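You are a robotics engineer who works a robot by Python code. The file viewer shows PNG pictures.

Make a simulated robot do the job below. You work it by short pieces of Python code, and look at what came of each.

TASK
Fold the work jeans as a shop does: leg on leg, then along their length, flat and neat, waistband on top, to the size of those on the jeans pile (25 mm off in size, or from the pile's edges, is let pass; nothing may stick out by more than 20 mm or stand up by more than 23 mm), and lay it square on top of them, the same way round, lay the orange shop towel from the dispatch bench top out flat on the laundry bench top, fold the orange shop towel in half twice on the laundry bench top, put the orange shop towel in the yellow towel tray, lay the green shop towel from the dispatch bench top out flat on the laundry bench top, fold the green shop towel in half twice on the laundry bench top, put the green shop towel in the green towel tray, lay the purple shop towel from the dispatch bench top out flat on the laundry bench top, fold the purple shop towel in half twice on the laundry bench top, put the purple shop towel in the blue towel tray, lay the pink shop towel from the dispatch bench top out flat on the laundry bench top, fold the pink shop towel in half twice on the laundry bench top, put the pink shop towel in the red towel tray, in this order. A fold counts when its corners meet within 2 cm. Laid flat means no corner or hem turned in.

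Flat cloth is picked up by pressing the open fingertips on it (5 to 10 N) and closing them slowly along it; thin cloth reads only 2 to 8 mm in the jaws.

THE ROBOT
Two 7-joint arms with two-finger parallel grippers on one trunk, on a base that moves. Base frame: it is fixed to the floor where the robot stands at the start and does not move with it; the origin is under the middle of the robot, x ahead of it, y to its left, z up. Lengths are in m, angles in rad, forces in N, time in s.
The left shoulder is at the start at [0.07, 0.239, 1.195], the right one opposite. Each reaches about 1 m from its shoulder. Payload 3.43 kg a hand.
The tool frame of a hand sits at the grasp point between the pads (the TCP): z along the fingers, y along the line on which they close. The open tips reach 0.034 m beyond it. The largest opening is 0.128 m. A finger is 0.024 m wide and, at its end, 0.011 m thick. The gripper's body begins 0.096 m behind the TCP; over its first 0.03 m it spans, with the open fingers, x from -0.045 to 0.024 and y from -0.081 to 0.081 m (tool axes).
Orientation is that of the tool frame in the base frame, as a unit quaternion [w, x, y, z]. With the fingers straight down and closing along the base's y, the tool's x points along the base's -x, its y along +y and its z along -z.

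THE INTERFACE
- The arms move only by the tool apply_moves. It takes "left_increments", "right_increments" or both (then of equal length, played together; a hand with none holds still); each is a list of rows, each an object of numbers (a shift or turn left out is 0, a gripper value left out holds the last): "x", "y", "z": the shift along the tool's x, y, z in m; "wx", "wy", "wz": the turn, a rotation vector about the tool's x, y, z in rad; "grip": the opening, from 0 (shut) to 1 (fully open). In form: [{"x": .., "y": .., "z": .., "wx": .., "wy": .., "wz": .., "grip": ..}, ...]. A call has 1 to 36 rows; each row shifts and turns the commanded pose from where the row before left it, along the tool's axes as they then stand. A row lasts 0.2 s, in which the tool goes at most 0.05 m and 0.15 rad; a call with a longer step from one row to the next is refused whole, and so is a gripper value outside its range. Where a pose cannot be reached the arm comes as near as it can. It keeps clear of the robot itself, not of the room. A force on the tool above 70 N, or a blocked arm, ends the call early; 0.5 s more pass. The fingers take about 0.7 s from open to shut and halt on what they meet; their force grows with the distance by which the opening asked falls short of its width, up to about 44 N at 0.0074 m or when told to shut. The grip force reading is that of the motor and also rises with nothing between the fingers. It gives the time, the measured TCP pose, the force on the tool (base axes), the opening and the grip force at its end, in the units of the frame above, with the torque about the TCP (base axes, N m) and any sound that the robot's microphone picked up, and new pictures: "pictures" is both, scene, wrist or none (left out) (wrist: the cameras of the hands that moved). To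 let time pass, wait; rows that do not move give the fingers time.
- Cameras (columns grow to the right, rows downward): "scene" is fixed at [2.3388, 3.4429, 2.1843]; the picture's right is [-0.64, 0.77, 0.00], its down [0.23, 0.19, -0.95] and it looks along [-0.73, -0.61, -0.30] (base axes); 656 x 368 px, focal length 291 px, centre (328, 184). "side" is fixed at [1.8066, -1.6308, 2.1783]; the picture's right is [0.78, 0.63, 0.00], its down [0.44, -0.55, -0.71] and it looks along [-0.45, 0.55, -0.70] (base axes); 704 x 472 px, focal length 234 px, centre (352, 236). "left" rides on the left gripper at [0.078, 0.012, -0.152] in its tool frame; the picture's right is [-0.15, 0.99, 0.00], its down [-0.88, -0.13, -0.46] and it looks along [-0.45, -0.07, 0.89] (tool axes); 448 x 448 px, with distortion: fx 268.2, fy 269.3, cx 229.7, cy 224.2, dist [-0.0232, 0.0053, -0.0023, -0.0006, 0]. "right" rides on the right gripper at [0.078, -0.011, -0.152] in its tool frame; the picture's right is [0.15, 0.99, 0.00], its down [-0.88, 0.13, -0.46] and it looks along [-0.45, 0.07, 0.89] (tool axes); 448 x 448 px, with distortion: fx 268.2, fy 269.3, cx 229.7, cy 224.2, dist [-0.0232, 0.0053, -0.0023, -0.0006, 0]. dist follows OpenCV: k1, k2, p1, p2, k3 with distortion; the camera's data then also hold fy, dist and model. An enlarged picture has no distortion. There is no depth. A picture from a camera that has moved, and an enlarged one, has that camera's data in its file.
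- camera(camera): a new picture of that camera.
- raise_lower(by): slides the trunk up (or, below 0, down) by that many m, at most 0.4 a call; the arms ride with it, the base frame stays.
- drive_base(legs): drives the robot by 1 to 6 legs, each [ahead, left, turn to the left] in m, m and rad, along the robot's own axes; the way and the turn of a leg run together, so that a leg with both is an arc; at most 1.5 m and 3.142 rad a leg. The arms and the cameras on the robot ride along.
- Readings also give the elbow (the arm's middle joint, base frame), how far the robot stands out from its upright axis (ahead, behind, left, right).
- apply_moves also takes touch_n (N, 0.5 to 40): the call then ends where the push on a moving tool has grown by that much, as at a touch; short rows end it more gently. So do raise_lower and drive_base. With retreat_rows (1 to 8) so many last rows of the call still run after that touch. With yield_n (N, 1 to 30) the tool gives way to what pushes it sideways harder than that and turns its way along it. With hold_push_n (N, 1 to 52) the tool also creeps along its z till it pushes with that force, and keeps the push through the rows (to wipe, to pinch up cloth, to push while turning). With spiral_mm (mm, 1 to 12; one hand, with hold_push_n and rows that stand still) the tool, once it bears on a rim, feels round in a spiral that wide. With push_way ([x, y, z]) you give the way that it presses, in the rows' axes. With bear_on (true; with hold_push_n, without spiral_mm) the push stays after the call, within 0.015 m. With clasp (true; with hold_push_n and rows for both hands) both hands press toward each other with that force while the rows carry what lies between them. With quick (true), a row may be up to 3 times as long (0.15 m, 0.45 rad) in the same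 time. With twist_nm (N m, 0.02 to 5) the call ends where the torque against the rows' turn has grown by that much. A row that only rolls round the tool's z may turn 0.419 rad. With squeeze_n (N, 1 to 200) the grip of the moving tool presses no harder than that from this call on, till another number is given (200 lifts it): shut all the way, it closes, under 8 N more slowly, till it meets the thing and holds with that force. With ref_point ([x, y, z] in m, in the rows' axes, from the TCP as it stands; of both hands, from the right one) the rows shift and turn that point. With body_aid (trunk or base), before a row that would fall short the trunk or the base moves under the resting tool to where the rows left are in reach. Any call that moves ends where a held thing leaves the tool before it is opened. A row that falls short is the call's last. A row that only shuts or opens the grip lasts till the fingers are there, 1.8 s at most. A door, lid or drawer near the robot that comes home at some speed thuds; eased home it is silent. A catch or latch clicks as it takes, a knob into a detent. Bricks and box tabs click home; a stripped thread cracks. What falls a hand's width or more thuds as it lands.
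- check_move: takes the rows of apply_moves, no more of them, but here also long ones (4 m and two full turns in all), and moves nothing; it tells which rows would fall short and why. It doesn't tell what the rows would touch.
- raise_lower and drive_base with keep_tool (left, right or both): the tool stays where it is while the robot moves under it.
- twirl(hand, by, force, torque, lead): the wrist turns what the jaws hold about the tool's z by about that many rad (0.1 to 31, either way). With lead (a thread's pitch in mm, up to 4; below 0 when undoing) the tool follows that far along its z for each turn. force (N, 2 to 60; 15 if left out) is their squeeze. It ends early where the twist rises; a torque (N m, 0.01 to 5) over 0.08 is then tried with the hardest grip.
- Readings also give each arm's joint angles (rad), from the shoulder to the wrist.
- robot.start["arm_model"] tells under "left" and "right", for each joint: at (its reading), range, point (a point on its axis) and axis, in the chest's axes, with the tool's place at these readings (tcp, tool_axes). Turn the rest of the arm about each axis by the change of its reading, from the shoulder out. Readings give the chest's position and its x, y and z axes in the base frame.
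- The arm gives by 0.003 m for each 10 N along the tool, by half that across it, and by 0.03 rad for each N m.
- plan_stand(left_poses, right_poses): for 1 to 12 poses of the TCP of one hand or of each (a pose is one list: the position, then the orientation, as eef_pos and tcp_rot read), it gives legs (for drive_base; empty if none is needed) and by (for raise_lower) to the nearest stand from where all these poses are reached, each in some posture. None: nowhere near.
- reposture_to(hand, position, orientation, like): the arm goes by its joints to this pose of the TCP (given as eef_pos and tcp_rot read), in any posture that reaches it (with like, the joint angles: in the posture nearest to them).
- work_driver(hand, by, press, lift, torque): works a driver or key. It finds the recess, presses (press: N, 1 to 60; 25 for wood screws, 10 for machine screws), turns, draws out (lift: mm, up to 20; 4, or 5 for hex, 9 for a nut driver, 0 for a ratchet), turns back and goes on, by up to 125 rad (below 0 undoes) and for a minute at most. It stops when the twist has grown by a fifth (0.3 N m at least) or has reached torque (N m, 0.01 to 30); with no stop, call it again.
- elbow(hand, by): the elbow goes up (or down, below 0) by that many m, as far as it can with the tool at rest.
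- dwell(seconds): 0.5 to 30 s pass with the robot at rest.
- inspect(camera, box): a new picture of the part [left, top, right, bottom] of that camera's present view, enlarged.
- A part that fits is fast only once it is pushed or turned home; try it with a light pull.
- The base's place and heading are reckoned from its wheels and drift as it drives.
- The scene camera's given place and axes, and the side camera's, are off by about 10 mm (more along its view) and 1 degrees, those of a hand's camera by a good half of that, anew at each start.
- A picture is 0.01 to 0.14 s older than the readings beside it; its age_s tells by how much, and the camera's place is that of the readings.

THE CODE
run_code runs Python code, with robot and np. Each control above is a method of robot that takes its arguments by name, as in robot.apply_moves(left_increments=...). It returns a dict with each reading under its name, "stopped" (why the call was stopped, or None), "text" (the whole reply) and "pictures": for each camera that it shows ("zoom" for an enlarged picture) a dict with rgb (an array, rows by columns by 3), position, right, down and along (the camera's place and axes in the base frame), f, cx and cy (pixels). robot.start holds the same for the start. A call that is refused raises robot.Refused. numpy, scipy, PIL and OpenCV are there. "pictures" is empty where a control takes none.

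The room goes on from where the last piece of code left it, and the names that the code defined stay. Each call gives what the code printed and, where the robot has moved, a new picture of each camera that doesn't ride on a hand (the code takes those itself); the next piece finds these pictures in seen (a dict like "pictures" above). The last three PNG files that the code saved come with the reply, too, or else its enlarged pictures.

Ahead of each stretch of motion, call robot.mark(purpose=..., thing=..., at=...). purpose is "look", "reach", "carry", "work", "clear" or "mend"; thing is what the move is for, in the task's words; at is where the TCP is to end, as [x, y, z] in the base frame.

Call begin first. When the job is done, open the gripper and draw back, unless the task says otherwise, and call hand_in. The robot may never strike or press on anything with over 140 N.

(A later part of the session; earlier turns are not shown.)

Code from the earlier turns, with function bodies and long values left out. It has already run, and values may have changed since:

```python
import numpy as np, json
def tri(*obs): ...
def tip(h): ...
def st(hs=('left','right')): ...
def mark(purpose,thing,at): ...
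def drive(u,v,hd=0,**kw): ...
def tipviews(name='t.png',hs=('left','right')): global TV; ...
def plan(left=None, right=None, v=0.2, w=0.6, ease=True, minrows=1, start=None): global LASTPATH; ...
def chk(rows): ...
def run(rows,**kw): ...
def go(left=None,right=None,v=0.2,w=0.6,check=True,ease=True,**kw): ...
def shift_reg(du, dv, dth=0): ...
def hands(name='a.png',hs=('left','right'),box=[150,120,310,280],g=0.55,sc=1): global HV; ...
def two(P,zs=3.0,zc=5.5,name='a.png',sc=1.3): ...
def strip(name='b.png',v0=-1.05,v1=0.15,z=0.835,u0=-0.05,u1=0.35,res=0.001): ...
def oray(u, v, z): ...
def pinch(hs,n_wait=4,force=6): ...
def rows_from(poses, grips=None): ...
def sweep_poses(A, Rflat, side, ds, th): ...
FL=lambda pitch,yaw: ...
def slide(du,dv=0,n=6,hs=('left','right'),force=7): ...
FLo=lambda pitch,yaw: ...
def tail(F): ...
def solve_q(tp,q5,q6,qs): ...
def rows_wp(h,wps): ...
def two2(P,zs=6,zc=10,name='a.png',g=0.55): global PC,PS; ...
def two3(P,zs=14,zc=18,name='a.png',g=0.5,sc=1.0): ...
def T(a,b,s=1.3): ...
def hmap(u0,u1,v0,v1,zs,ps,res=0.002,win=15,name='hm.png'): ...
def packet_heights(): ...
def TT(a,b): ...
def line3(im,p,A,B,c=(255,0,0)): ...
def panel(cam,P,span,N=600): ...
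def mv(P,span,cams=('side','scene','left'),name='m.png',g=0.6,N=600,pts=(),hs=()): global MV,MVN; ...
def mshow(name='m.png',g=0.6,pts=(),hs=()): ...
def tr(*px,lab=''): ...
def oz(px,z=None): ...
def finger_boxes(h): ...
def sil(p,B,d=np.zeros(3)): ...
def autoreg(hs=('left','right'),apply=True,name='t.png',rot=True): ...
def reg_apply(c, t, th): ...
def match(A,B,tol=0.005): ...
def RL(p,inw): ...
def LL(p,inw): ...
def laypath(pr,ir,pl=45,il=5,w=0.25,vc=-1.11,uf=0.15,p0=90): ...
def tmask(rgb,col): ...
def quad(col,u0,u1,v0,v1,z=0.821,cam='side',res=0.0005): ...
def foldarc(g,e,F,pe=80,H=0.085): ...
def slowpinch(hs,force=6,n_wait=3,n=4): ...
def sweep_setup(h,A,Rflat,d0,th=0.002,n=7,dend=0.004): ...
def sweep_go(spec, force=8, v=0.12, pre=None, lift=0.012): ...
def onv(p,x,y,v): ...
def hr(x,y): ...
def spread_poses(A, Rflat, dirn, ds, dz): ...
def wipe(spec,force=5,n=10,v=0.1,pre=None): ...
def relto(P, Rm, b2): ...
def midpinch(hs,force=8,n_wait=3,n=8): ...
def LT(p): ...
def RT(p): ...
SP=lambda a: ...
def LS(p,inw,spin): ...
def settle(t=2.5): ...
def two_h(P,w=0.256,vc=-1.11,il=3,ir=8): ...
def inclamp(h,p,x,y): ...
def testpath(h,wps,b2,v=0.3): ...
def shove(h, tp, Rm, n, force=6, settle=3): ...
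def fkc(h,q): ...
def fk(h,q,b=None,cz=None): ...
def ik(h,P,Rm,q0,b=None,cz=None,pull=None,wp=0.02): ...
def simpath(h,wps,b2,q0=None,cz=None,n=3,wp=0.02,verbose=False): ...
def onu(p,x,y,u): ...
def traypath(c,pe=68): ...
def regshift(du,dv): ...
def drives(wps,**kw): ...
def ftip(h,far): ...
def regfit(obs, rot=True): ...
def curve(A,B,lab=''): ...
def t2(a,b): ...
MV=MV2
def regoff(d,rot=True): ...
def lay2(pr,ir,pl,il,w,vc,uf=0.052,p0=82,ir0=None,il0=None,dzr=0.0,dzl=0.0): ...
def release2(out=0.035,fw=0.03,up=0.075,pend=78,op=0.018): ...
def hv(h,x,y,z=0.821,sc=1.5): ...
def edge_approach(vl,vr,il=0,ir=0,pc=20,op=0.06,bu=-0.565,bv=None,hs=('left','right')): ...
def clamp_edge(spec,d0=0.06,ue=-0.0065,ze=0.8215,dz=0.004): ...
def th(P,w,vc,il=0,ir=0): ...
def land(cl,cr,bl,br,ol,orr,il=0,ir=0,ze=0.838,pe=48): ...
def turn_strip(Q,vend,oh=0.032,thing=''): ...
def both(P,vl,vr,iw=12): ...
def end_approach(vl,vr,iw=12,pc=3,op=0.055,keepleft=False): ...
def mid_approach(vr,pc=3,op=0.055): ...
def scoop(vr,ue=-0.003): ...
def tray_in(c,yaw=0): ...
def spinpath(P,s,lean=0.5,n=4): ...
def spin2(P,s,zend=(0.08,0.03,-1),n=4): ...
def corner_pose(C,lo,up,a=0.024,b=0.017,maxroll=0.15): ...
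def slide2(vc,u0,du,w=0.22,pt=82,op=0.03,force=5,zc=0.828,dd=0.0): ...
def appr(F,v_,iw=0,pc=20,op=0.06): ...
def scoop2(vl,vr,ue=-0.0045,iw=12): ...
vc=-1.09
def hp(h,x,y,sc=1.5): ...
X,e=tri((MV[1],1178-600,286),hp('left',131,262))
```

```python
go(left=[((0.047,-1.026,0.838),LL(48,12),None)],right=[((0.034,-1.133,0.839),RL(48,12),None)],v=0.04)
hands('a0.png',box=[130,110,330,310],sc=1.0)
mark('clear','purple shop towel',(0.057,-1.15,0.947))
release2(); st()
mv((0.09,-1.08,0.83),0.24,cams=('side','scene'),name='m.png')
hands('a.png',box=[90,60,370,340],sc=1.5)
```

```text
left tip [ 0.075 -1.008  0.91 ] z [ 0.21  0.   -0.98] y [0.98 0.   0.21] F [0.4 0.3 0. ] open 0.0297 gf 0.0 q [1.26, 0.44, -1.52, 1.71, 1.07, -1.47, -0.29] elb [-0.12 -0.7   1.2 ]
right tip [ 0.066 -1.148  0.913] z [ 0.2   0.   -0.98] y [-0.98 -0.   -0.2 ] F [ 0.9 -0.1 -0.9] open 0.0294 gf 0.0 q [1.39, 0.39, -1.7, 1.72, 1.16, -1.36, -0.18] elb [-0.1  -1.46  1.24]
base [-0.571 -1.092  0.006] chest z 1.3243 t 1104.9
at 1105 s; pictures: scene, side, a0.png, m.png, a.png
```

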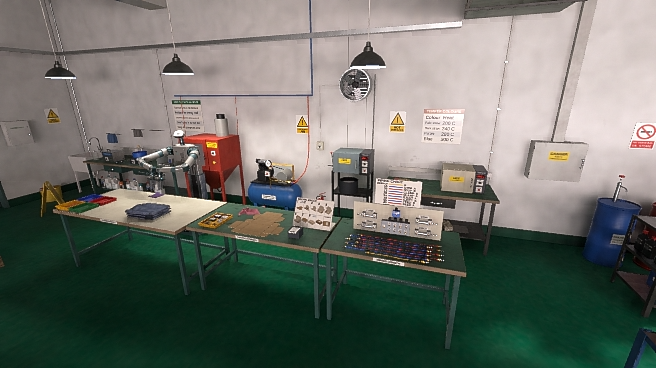

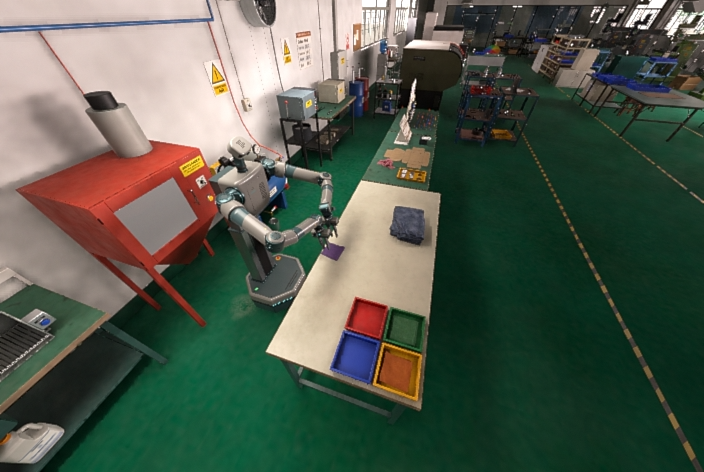

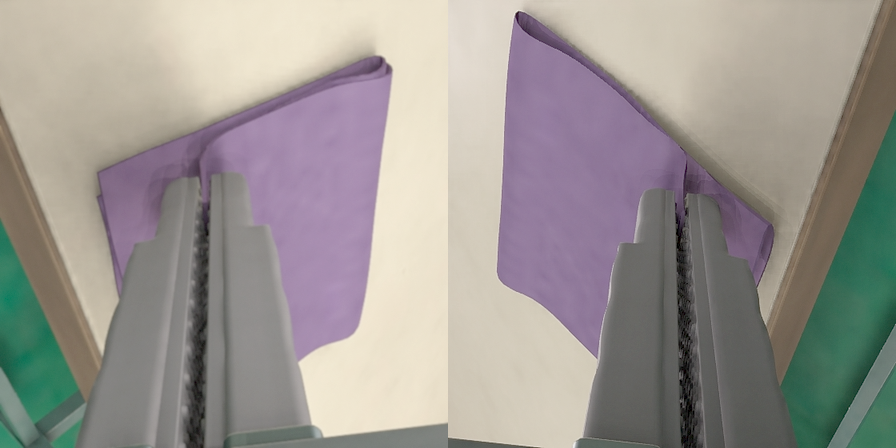

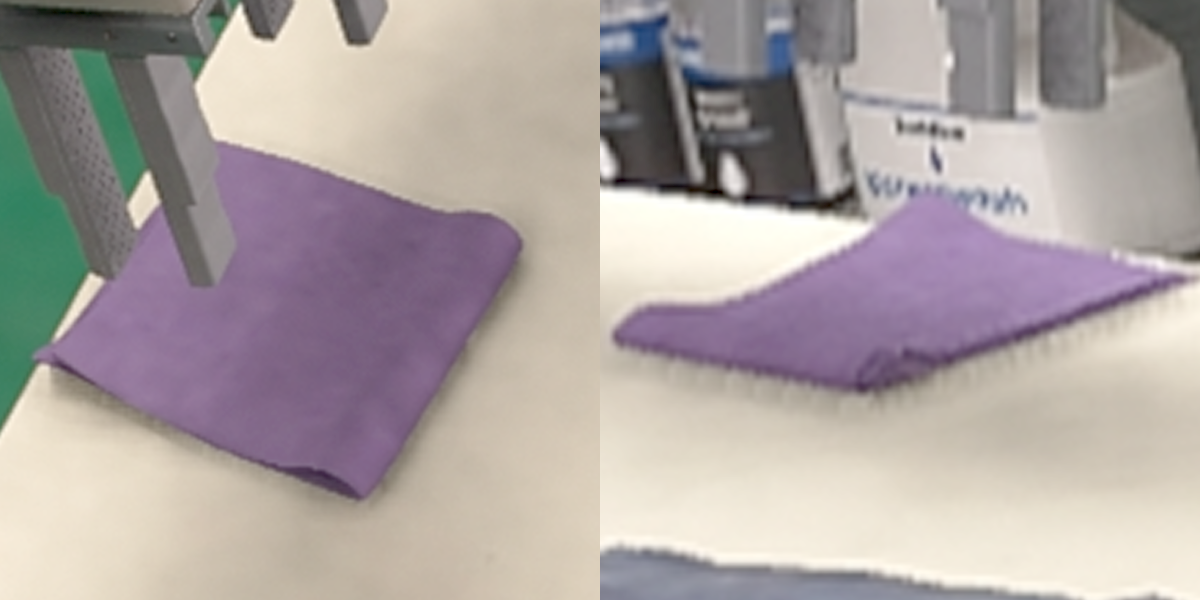

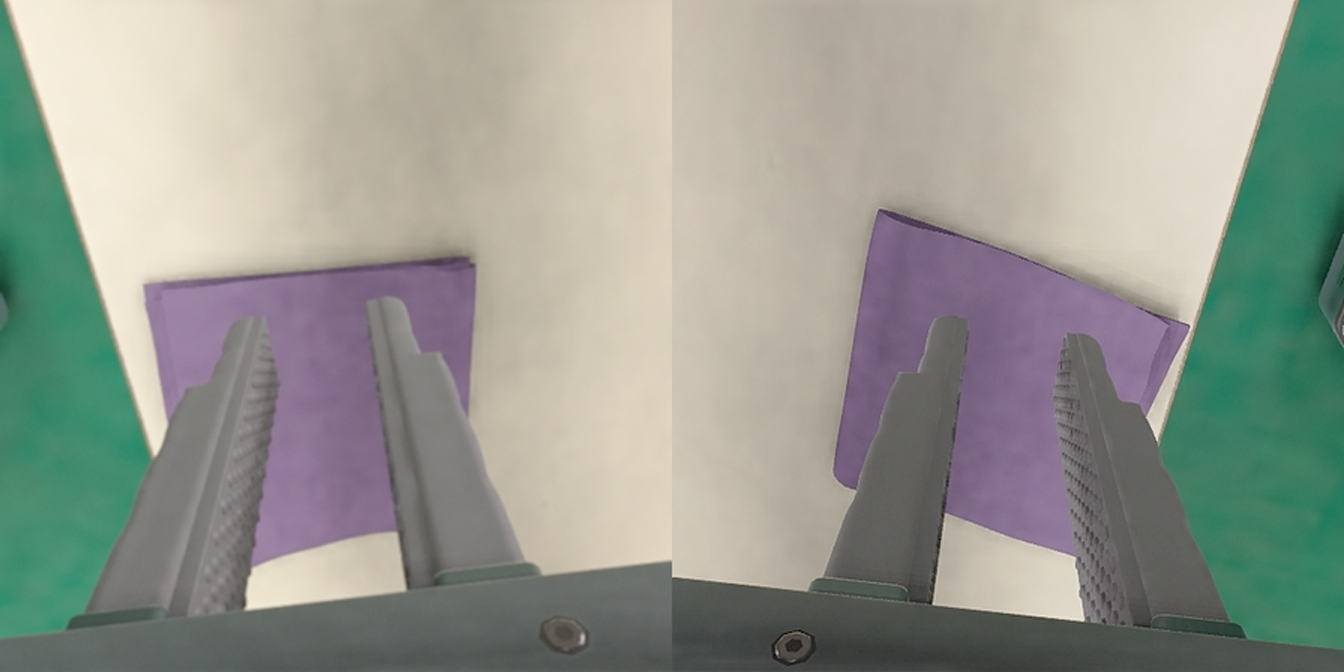

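```python
Cn={'NL':hv('left',144,284,0.824),'FL':hv('left',476,265,0.83),'NR':hv('right',1190,324,0.835),'FR':hv('right',879,208,0.825)}; print({k:np.round(v,3) for k,v in Cn.items()})
MV=[panel('left',(0.03,-1.01,0.825),0.06,600),panel('right',(0.018,-1.14,0.835),0.06,600),panel('side',(0.018,-1.14,0.835),0.06,600)]; MVN=600; mshow('m.png',0.8,(),())
```

```text
{'NL': array([ 0.019, -1.   ,  0.824]), 'FL': array([ 0.162, -1.019,  0.83 ]), 'NR': array([ 0.003, -1.146,  0.835]), 'FR': array([ 0.146, -1.164,  0.825])}
at 1105 s; pictures: m.png
```

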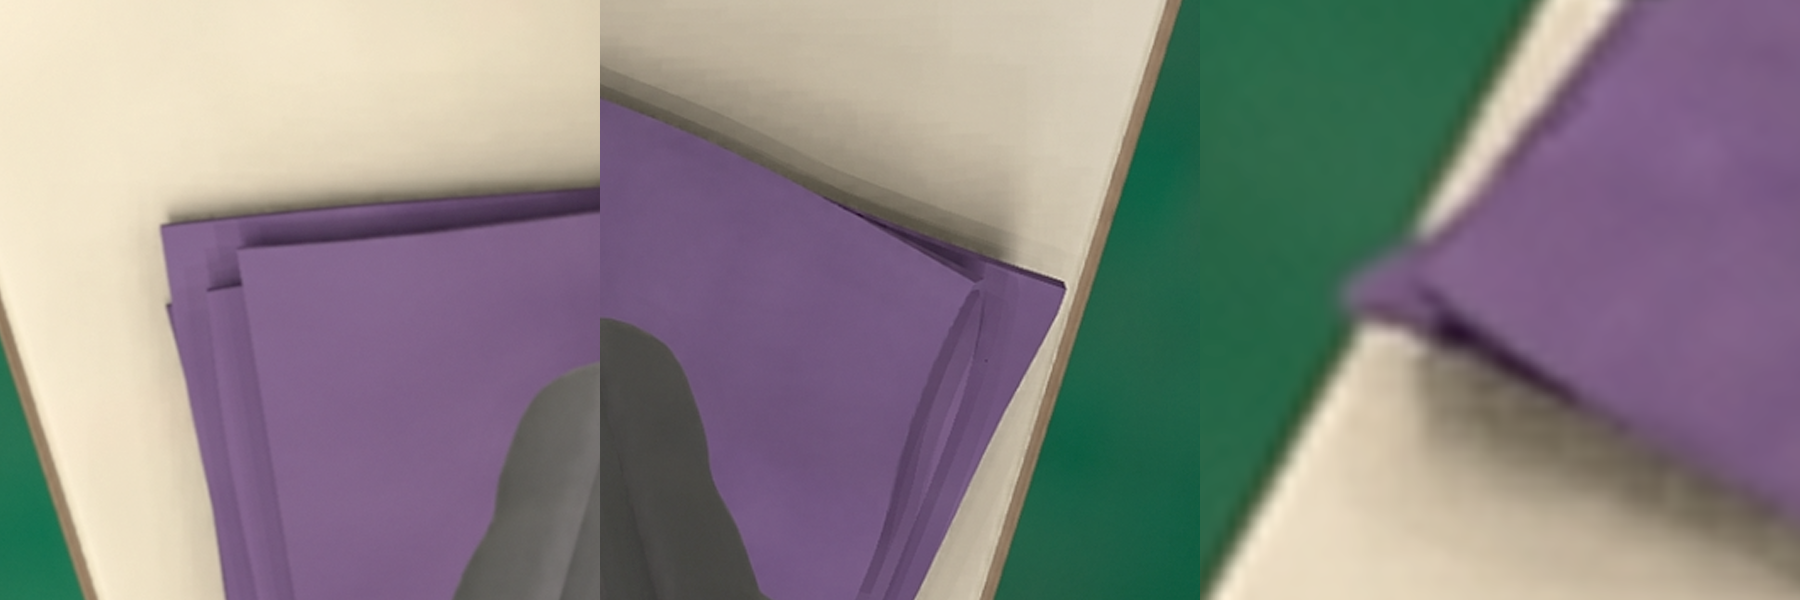

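```python
vc=-1.088
mark('reach','purple shop towel',(0.092,-1.084,0.861))
go(left=[((0.05,-0.94,0.97),LL(80,0),0.035),((-0.03,-0.85,1.02),LL(80,0),0.04)],
   right=[((0.088,-1.105,0.88),FL(87,-5),0.055),((0.092,-1.084,0.855),FL(90,-7.5),0.06),((0.092,-1.084,0.834),FL(90,-7.5),0.06)],v=0.14)
mark('work','purple shop towel',(0.054,vc,0.857))
shove('right',(0.054,vc),FL(90,0),5); st()
mv((0.04,vc,0.83),0.26,cams=('side','scene','right'),name='m.png')
```

```text
F [0.3 0.4 6.5] T [-0.03  0.16 -0.05] tip [ 0.0553 -1.089   0.8244]
left tip [-0.029 -0.849  1.021] z [ 0.18  0.   -0.98] y [ 0.98 -0.01  0.18] F [ 0.3  0.2 -0.1] open 0.0397 gf 0.1 q [1.35, 0.89, -1.41, 2.18, 1.28, -1.59, -0.31] elb [-0.21 -0.54  1.27]
right tip [ 0.055 -1.089  0.824] z [ 0. -0. -1.] y [-1.  0. -0.] F [0.3 0.4 6.5] open 0.0596 gf 0.1 q [1.24, 0.2, -1.68, 1.34, 1.28, -1.33, -0.36] elb [-0.09 -1.38  1.18]
base [-0.571 -1.092  0.006] chest z 1.3271 t 1110.9
at 1111 s; pictures: scene, side, m.png
```

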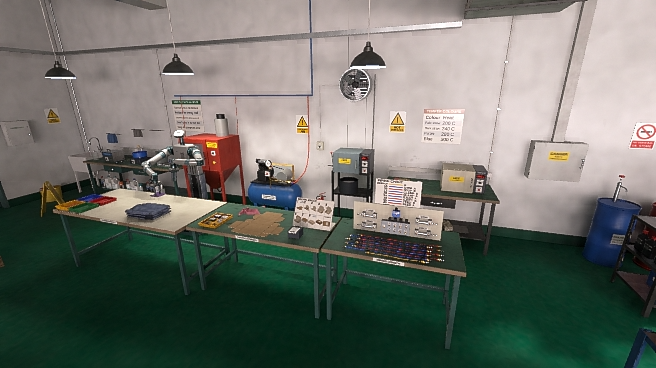

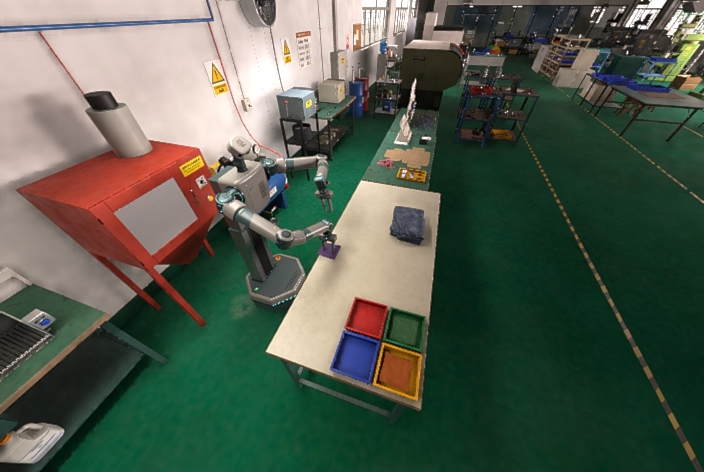

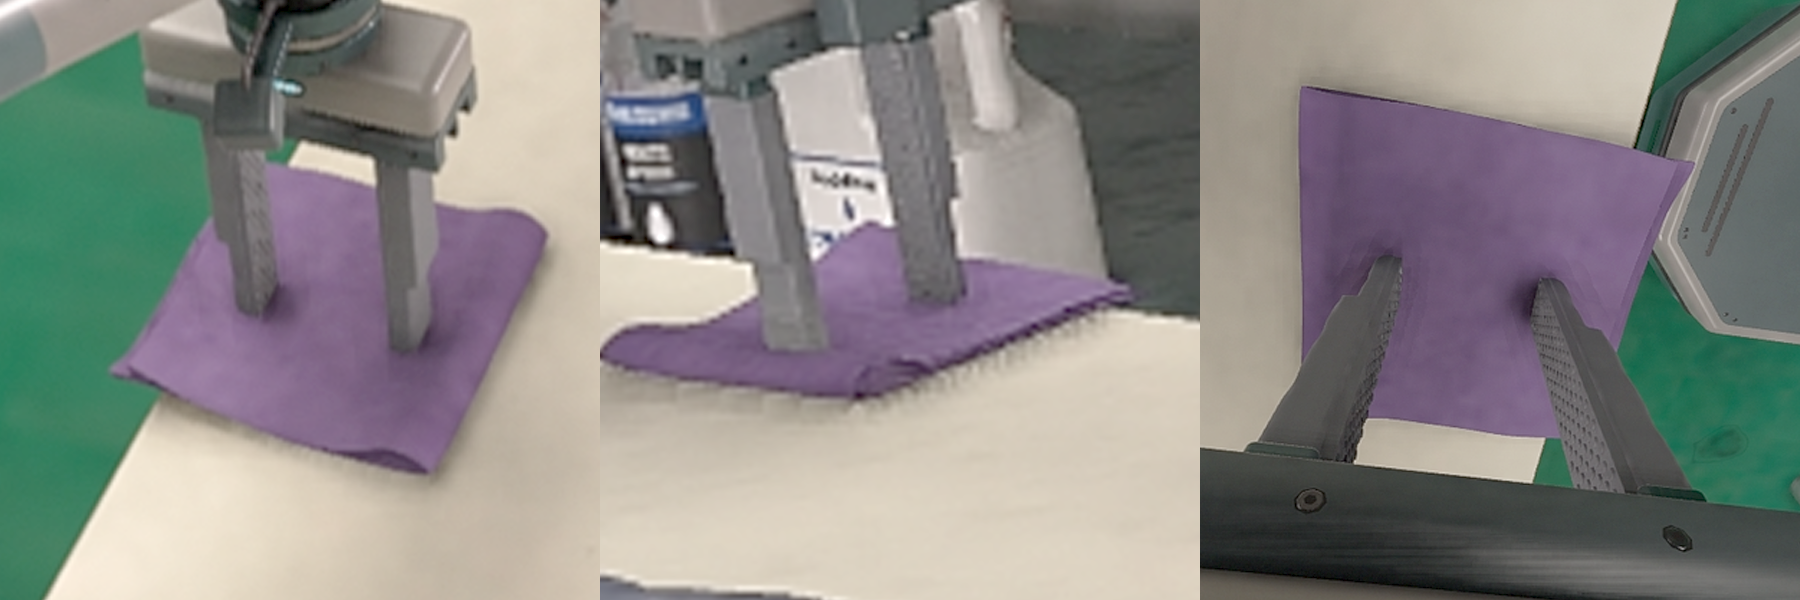

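```python
for px,z in (((1692,163),0.835),((1672,160),0.838),((1655,240),0.826),((1640,245),0.83),((1628,330),0.824),((1635,140),0.819),((1535,470),0.819),((1300,87),0.825)): print(px,np.round(oz(px,z),4))
MV=[panel('right',(-0.015,vc,0.825),0.08,600),panel('left',(-0.015,vc,0.825),0.16,600)]; MVN=600; mshow('m.png',0.7,[(-0.02,vc,0.825),(0,vc,0.825)],())
```

```text
(1692, 163) [-0.0189 -1.1551  0.835 ]
(1672, 160) [-0.0099 -1.1553  0.838 ]
(1655, 240) [-0.0194 -1.1228  0.826 ]
(1640, 245) [-0.0122 -1.1208  0.83  ]
(1628, 330) [-0.0223 -1.079   0.824 ]
(1635, 140) [-0.0015 -1.1589  0.819 ]
(1535, 470) [-4.000e-04 -9.826e-01  8.190e-01]
(1300, 87) [ 0.1264 -1.1586  0.825 ]
at 1111 s; pictures: m.png
```

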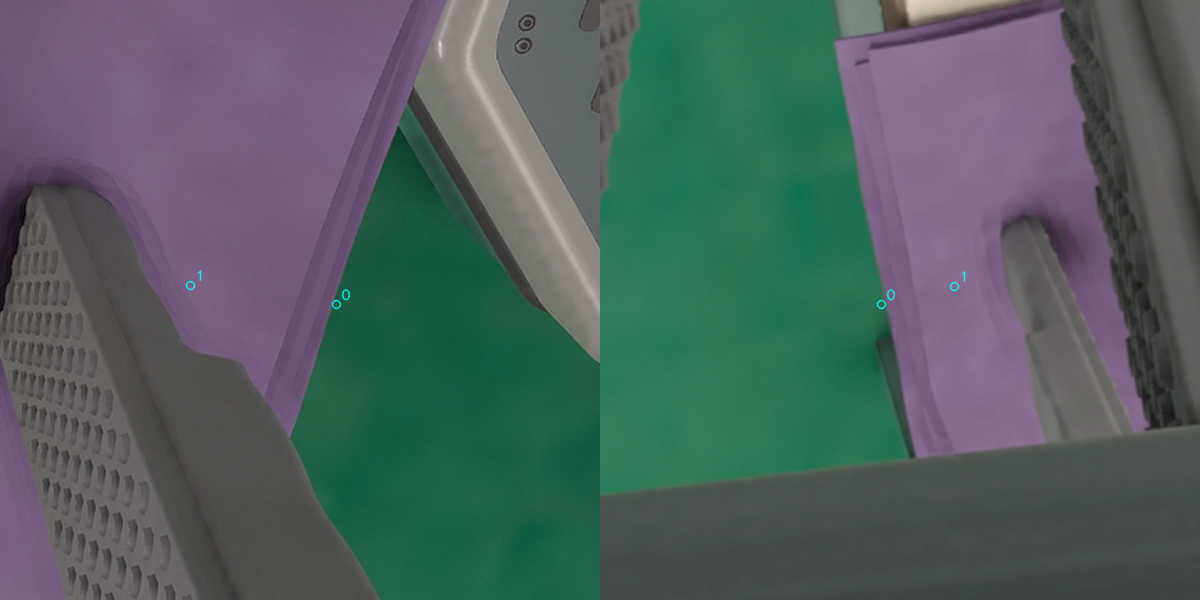

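```python
shove('right',(0.044,vc),FL(90,0),2,settle=0)
mark('reach','purple shop towel',(-0.046,-1.085,0.822))
mid_approach(-1.085)
mv((-0.01,vc,0.82),0.17,cams=('side','scene','right'),name='m.png')
```

```text
F [-0.  -0.5  6.2] T [0.   0.13 0.02] tip [ 0.0433 -1.0883  0.8239]
right tip [-0.014 -1.085  0.816] z [ 1.   -0.   -0.05] y [-0.05  0.   -1.  ] F [ 0.5 -0.1  0.6] open 0.0545 gf 0.0 q [0.74, 0.16, -2.07, 1.56, -0.76, -1.81, 0.48] elb [-0.22 -1.37  1.  ]
base [-0.571 -1.092  0.006] chest z 1.3282 t 1115.7
at 1116 s; pictures: scene, side, m.png
```

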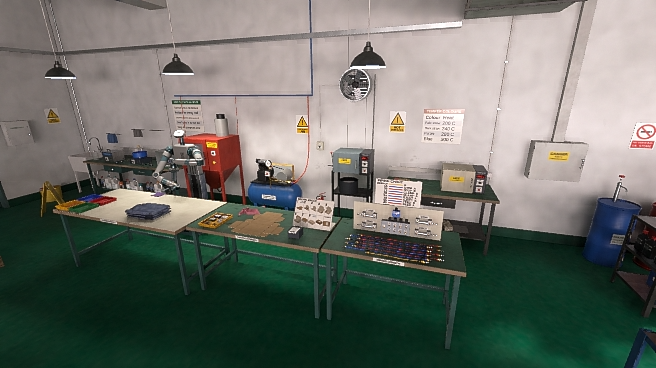

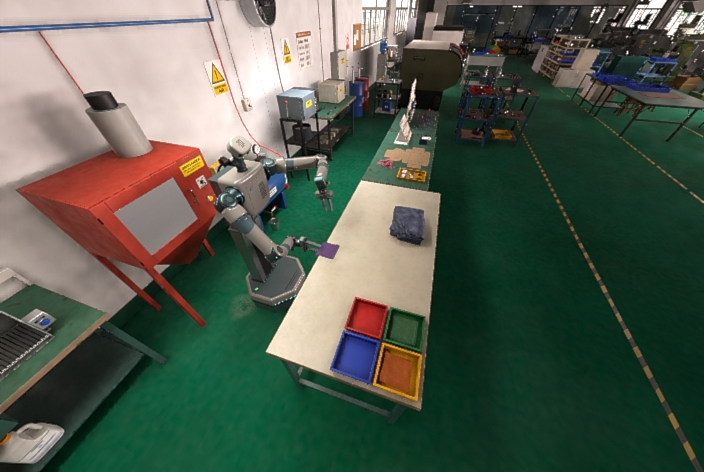

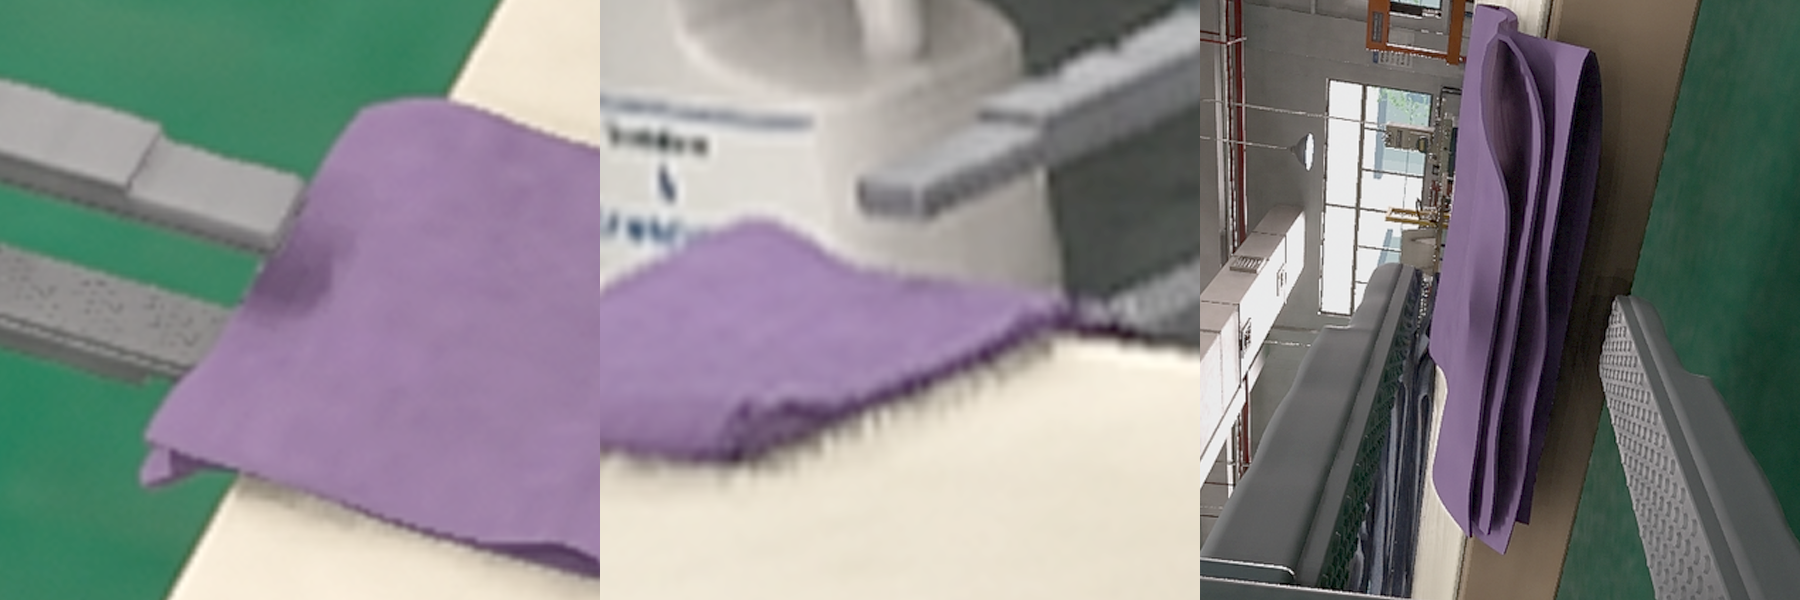

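```python
mark('work','purple shop towel',(-0.038,-1.085,0.828))
scoop(-1.085,ue=-0.0035)
mv((-0.01,vc,0.82),0.17,cams=('side','scene','right'),name='m.png')
```

```text
right tip [-0.004 -1.083  0.829] z [ 1.  0. -0.] y [-0.  0. -1.] F [-0.1  0.2  0. ] open 0.0046 gf 10.7 q [0.68, 0.19, -1.96, 1.55, -0.89, -1.74, 0.41] elb [-0.24 -1.38  0.99]
base [-0.571 -1.092  0.006] chest z 1.3286 t 1117.5
at 1118 s; pictures: scene, side, m.png
```

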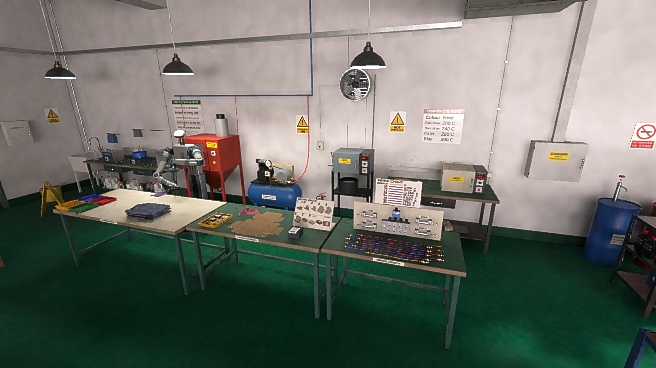

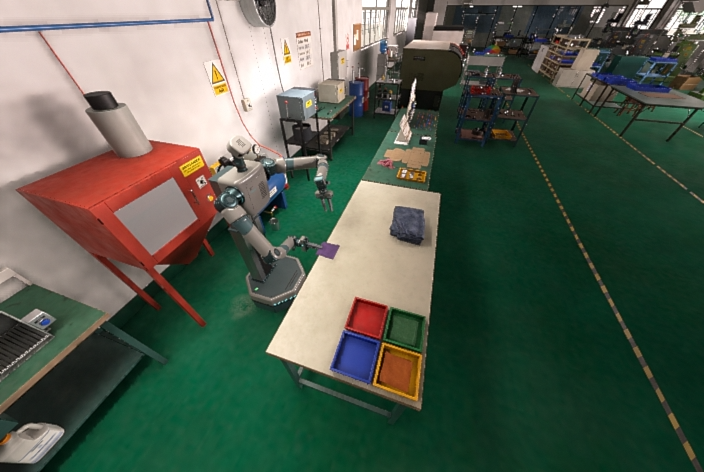

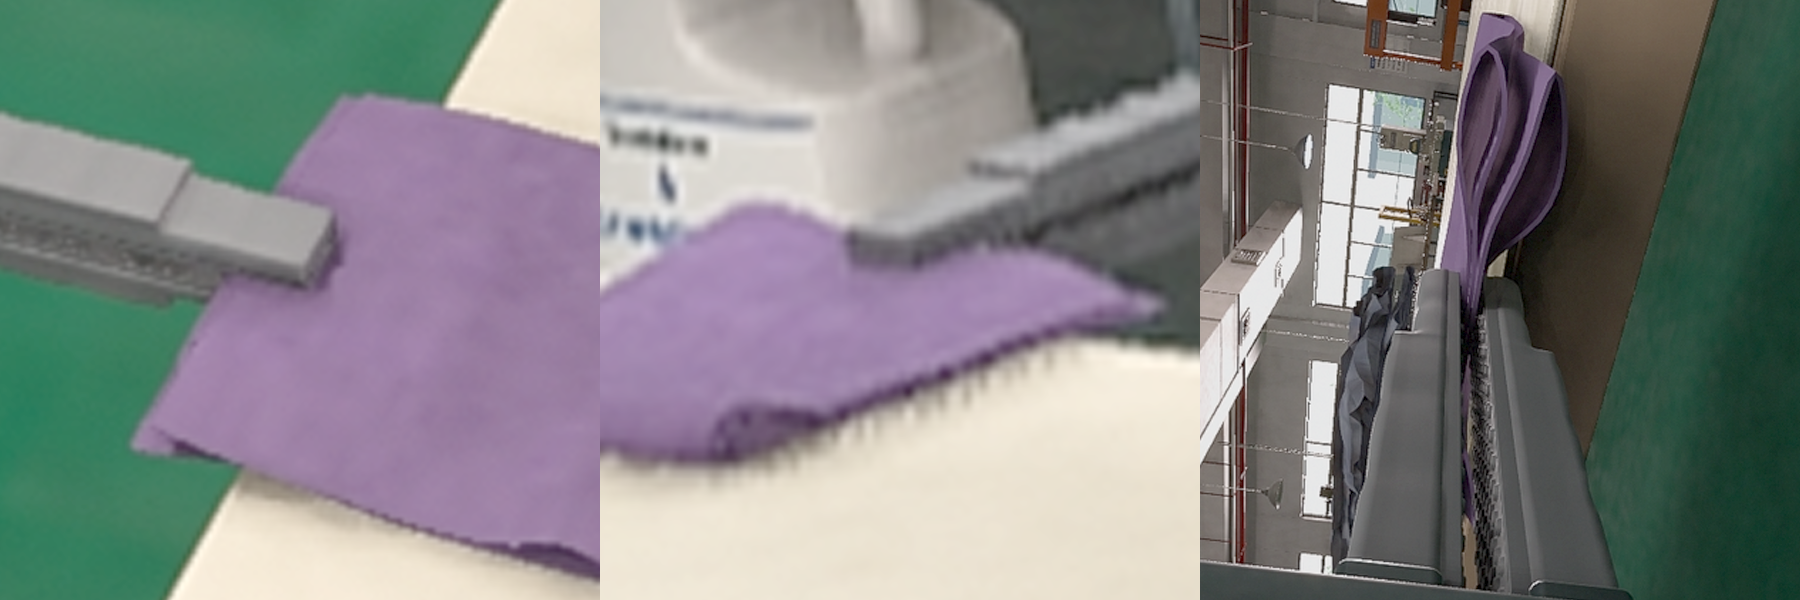

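```python
mark('carry','purple shop towel',(0.425,-1.767,0.868))
v_=-1.084
W=[((0.0,v_,0.85),FL(12,0),None),((0.025,v_,0.91),FL(32,0),None),((0.05,v_-0.01,0.98),FL(45,0),None),((0.07,v_-0.10,1.025),FL(48,0),None),((0.085,-1.30,1.03),FL(48,0),None)]
go(right=W,v=0.17,w=0.55); st(['right'])
mv(tip('right')+[0,0,-0.05],0.28,cams=('side','scene','right'),name='m.png')
```

```text
right tip [ 0.085 -1.302  1.03 ] z [ 0.67 -0.   -0.74] y [-0.74 -0.   -0.67] F [-0.5 -0.1 -0.7] open 0.0046 gf 10.1 q [1.05, 0.8, -1.21, 2.21, 0.56, -1.55, -0.31] elb [-0.21 -1.61  1.18]
base [-0.571 -1.092  0.006] chest z 1.3282 t 1121.8
at 1122 s; pictures: scene, side, m.png
```

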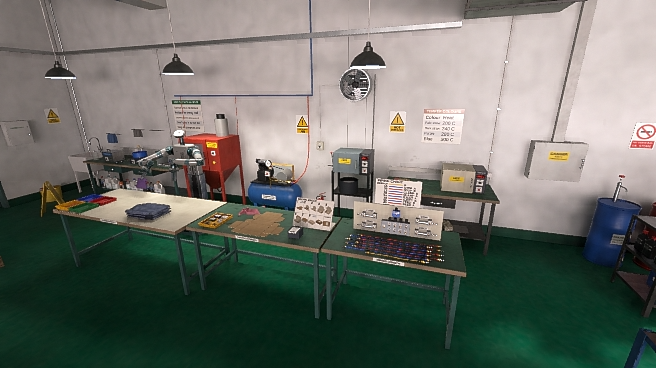

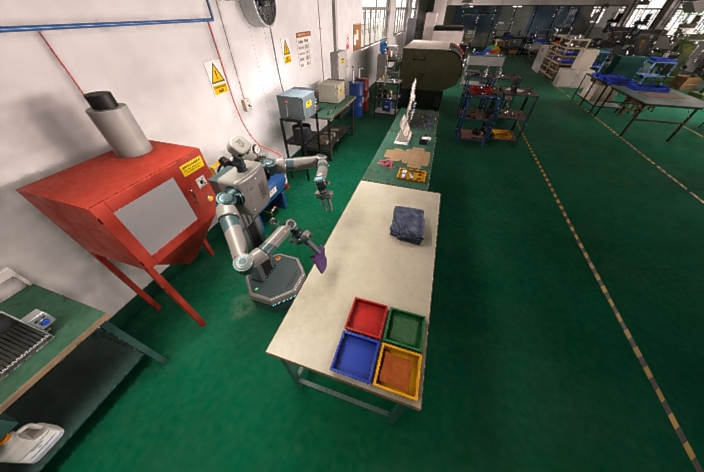

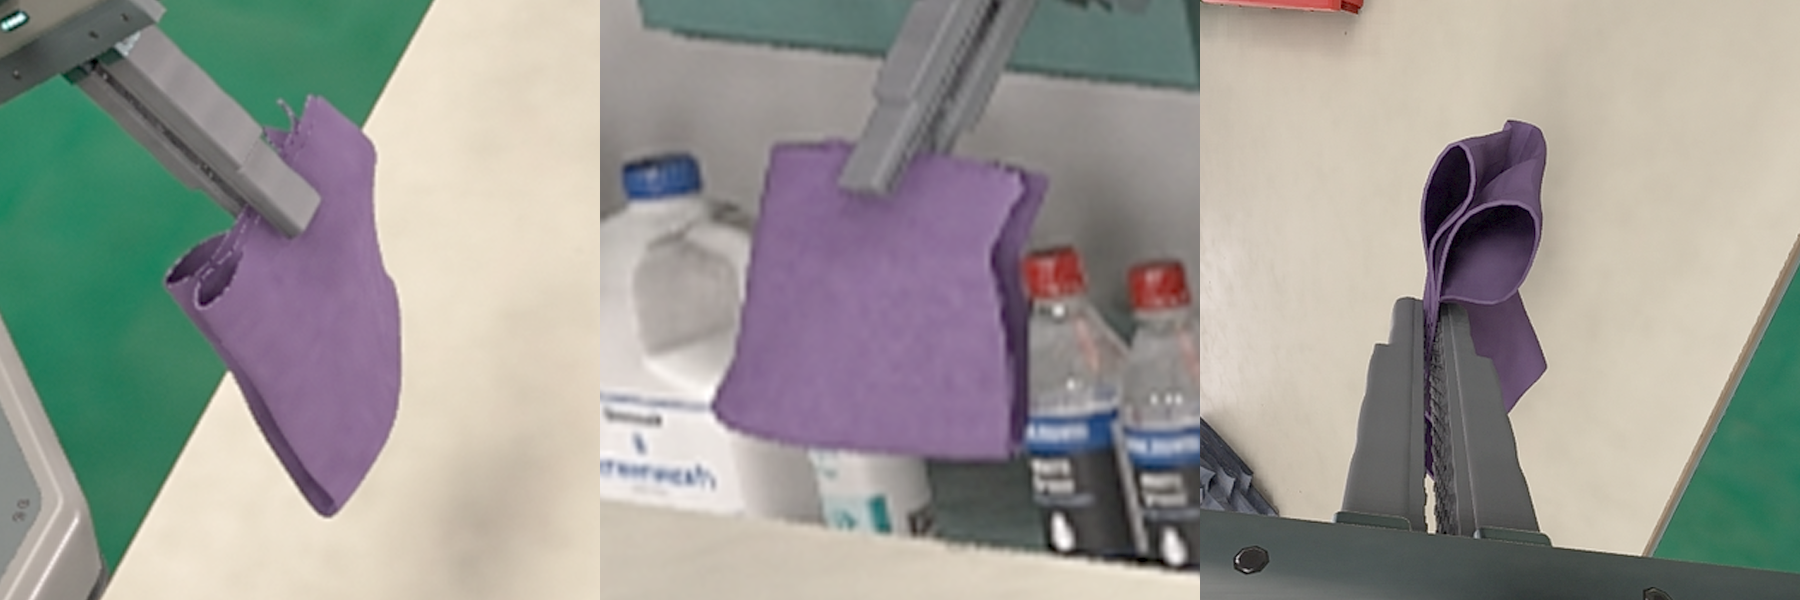

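```python
r=drive(-0.345,-1.555,0); print(r['stopped']); st(['right'])
tipviews('t.png')
mv((0.45,-1.767,0.87),0.42,cams=('side','scene','right'),name='m.png')
```

```text
None
right tip [ 0.309 -1.767  1.031] z [ 0.67 -0.   -0.74] y [-0.74 -0.   -0.67] F [-0.3 -0.2 -0.3] open 0.0046 gf 10.8 q [1.06, 0.8, -1.21, 2.21, 0.56, -1.55, -0.31] elb [ 0.01 -2.08  1.18]
base [-0.344 -1.555  0.005] chest z 1.3278 t 1126.7
at 1128 s; pictures: scene, side, t.png, m.png
```

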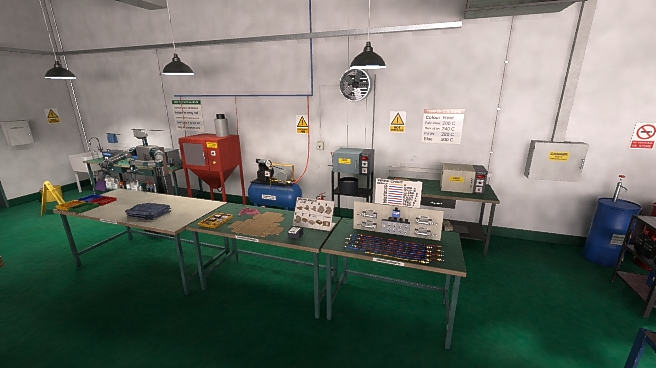

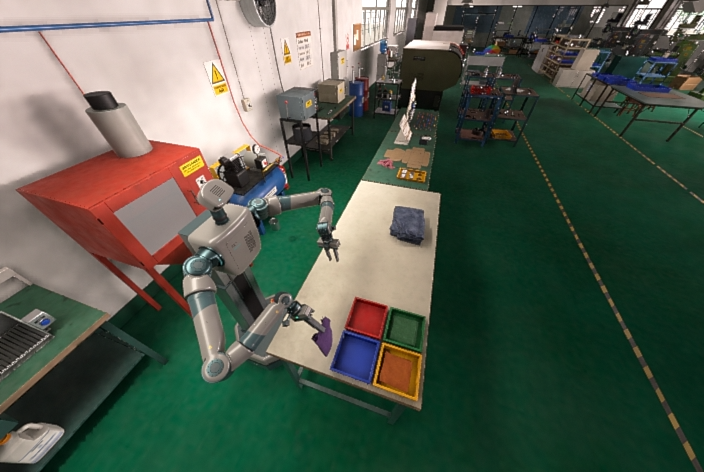

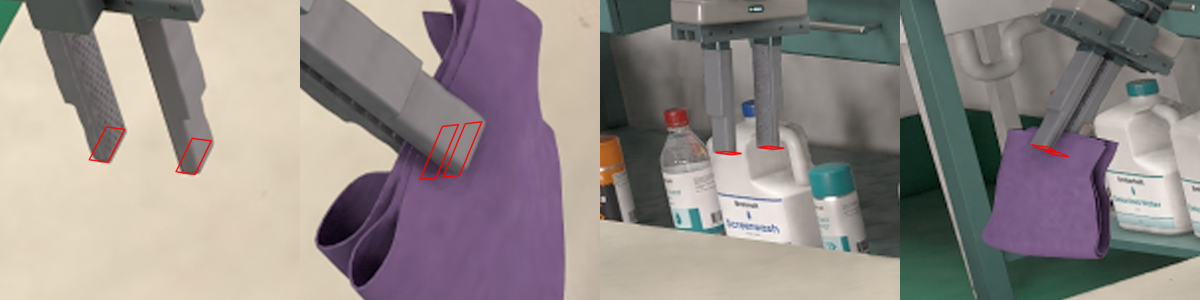

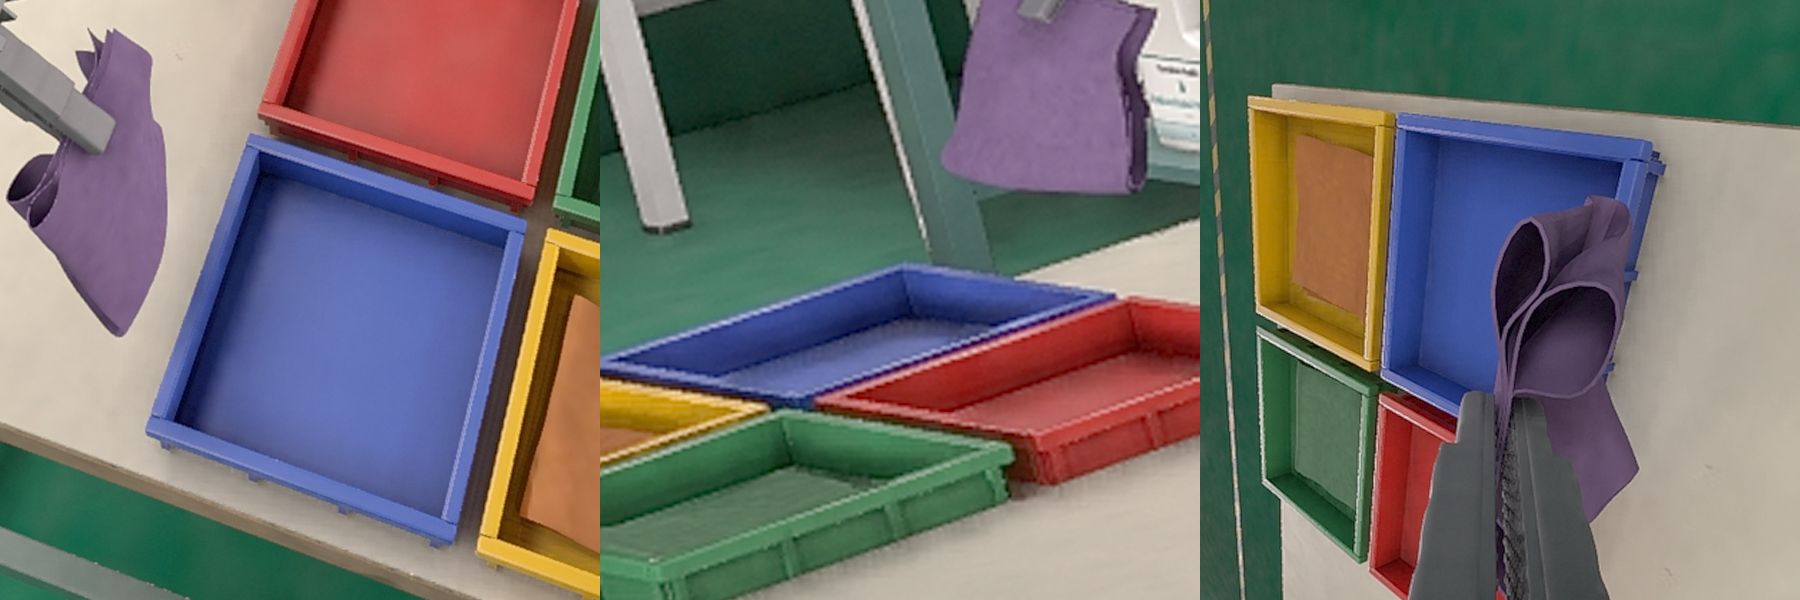

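```python
for px in [(1400,114),(1651,141),(1381,375)]: print('hand',np.round(oz(px,0.858),3))
for px in [(456,540),(146,433),(526,220),(250,134)]: print('side',np.round(oz(px,0.858),3))
tr((117,336),(945,168),(1603,197),lab='low right')
c=(0.484,-1.769); v_=c[1]
A=[((0.43,v_,1.012),FL(45,0),None),((c[0]+0.04,v_,0.978),FL(40,0),None)]
print(chk(plan(right=A,v=0.17))['text'])
go(right=A,v=0.17,w=0.5); st(['right'])
mv((0.51,v_,0.87),0.3,cams=('side','scene','right'),name='m.png')
```

```text
hand [ 0.587 -1.874  0.858]
hand [ 0.37  -1.874  0.858]
hand [ 0.588 -1.663  0.858]
side [ 0.591 -1.872  0.858]
side [ 0.377 -1.875  0.858]
side [ 0.588 -1.66   0.858]
side [ 0.375 -1.662  0.858]
low right [ 0.35  -1.844  0.927] [0.0016, 0.0024, 0.0015]
every row is in reach
right tip [ 0.523 -1.767  0.978] z [ 0.77 -0.   -0.64] y [-0.64  0.01 -0.77] F [0.4 0.2 0.2] open 0.0046 gf 10.2 q [1.08, 0.56, -1.23, 1.48, 0.43, -1.04, -0.53] elb [ 0.06 -2.    1.16]
base [-0.344 -1.555  0.005] chest z 1.3286 t 1130.0
at 1131 s; pictures: scene, side, m.png
```

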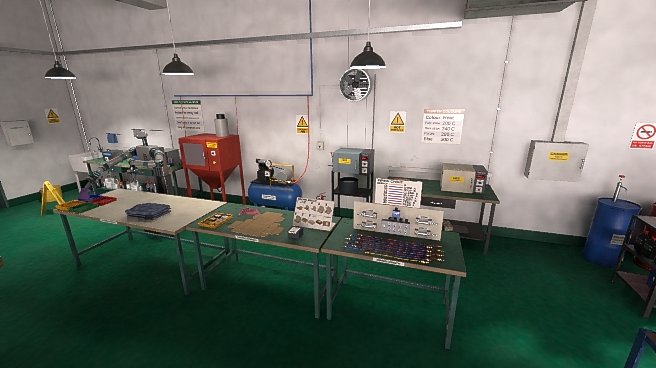

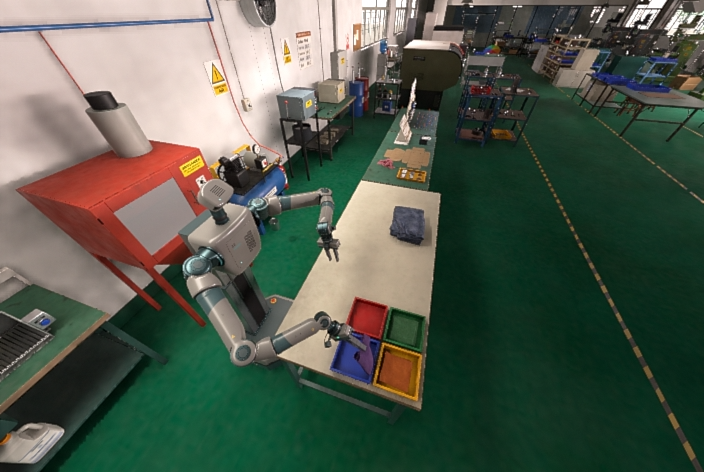

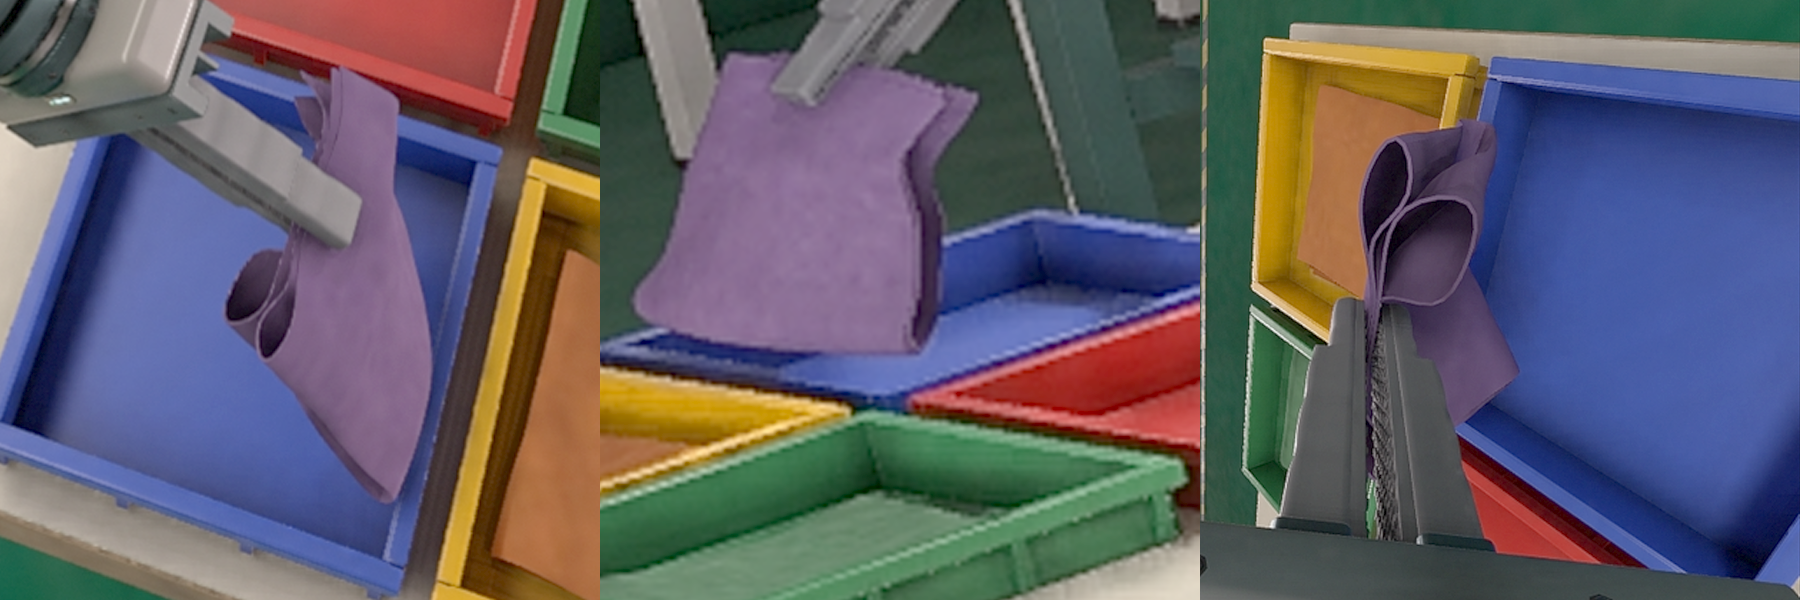

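```python
Xr=tr((388,502),(640,308),(1470,120),lab='low right'); Xl=tr((915,352),(425,305),lab='low left?')
off=Xr[0]-tip('right')[0]; print(off)
ut=0.578-0.012-off
B=[((ut,v_,0.962),FL(41,0),None),((ut-0.003,v_,0.935),FL(42,0),None),((c[0]+0.002,v_,0.902),FL(46,0),None),((c[0]-0.028,v_,0.876),FL(53,0),None)]
print([np.round(b[0],3) for b in B])
assert 0.50<ut<0.535
go(right=B,v=0.08,w=0.4); st(['right'])
mv((0.49,v_,0.85),0.26,cams=('side','scene','right'),name='m.png')
```

```text
low right [ 0.576 -1.845  0.88 ] [0.0012, 0.0022, 0.0021]
low left? [ 0.552 -1.736  0.852] [0.0202, 0.0202]
0.05324105807596402
[array([ 0.513, -1.769,  0.962]), array([ 0.51 , -1.769,  0.935]), array([ 0.486, -1.769,  0.902]), array([ 0.456, -1.769,  0.876])]
right tip [ 0.457 -1.77   0.876] z [ 0.6  0.  -0.8] y [-0.8  -0.01 -0.6 ] F [ 0.5 -1.2  0.2] open 0.0046 gf 9.9 q [1.0, 0.58, -1.26, 1.48, 0.57, -1.09, -0.58] elb [ 0.05 -2.01  1.13]
base [-0.344 -1.555  0.005] chest z 1.3286 t 1133.6
at 1134 s; pictures: scene, side, m.png
```

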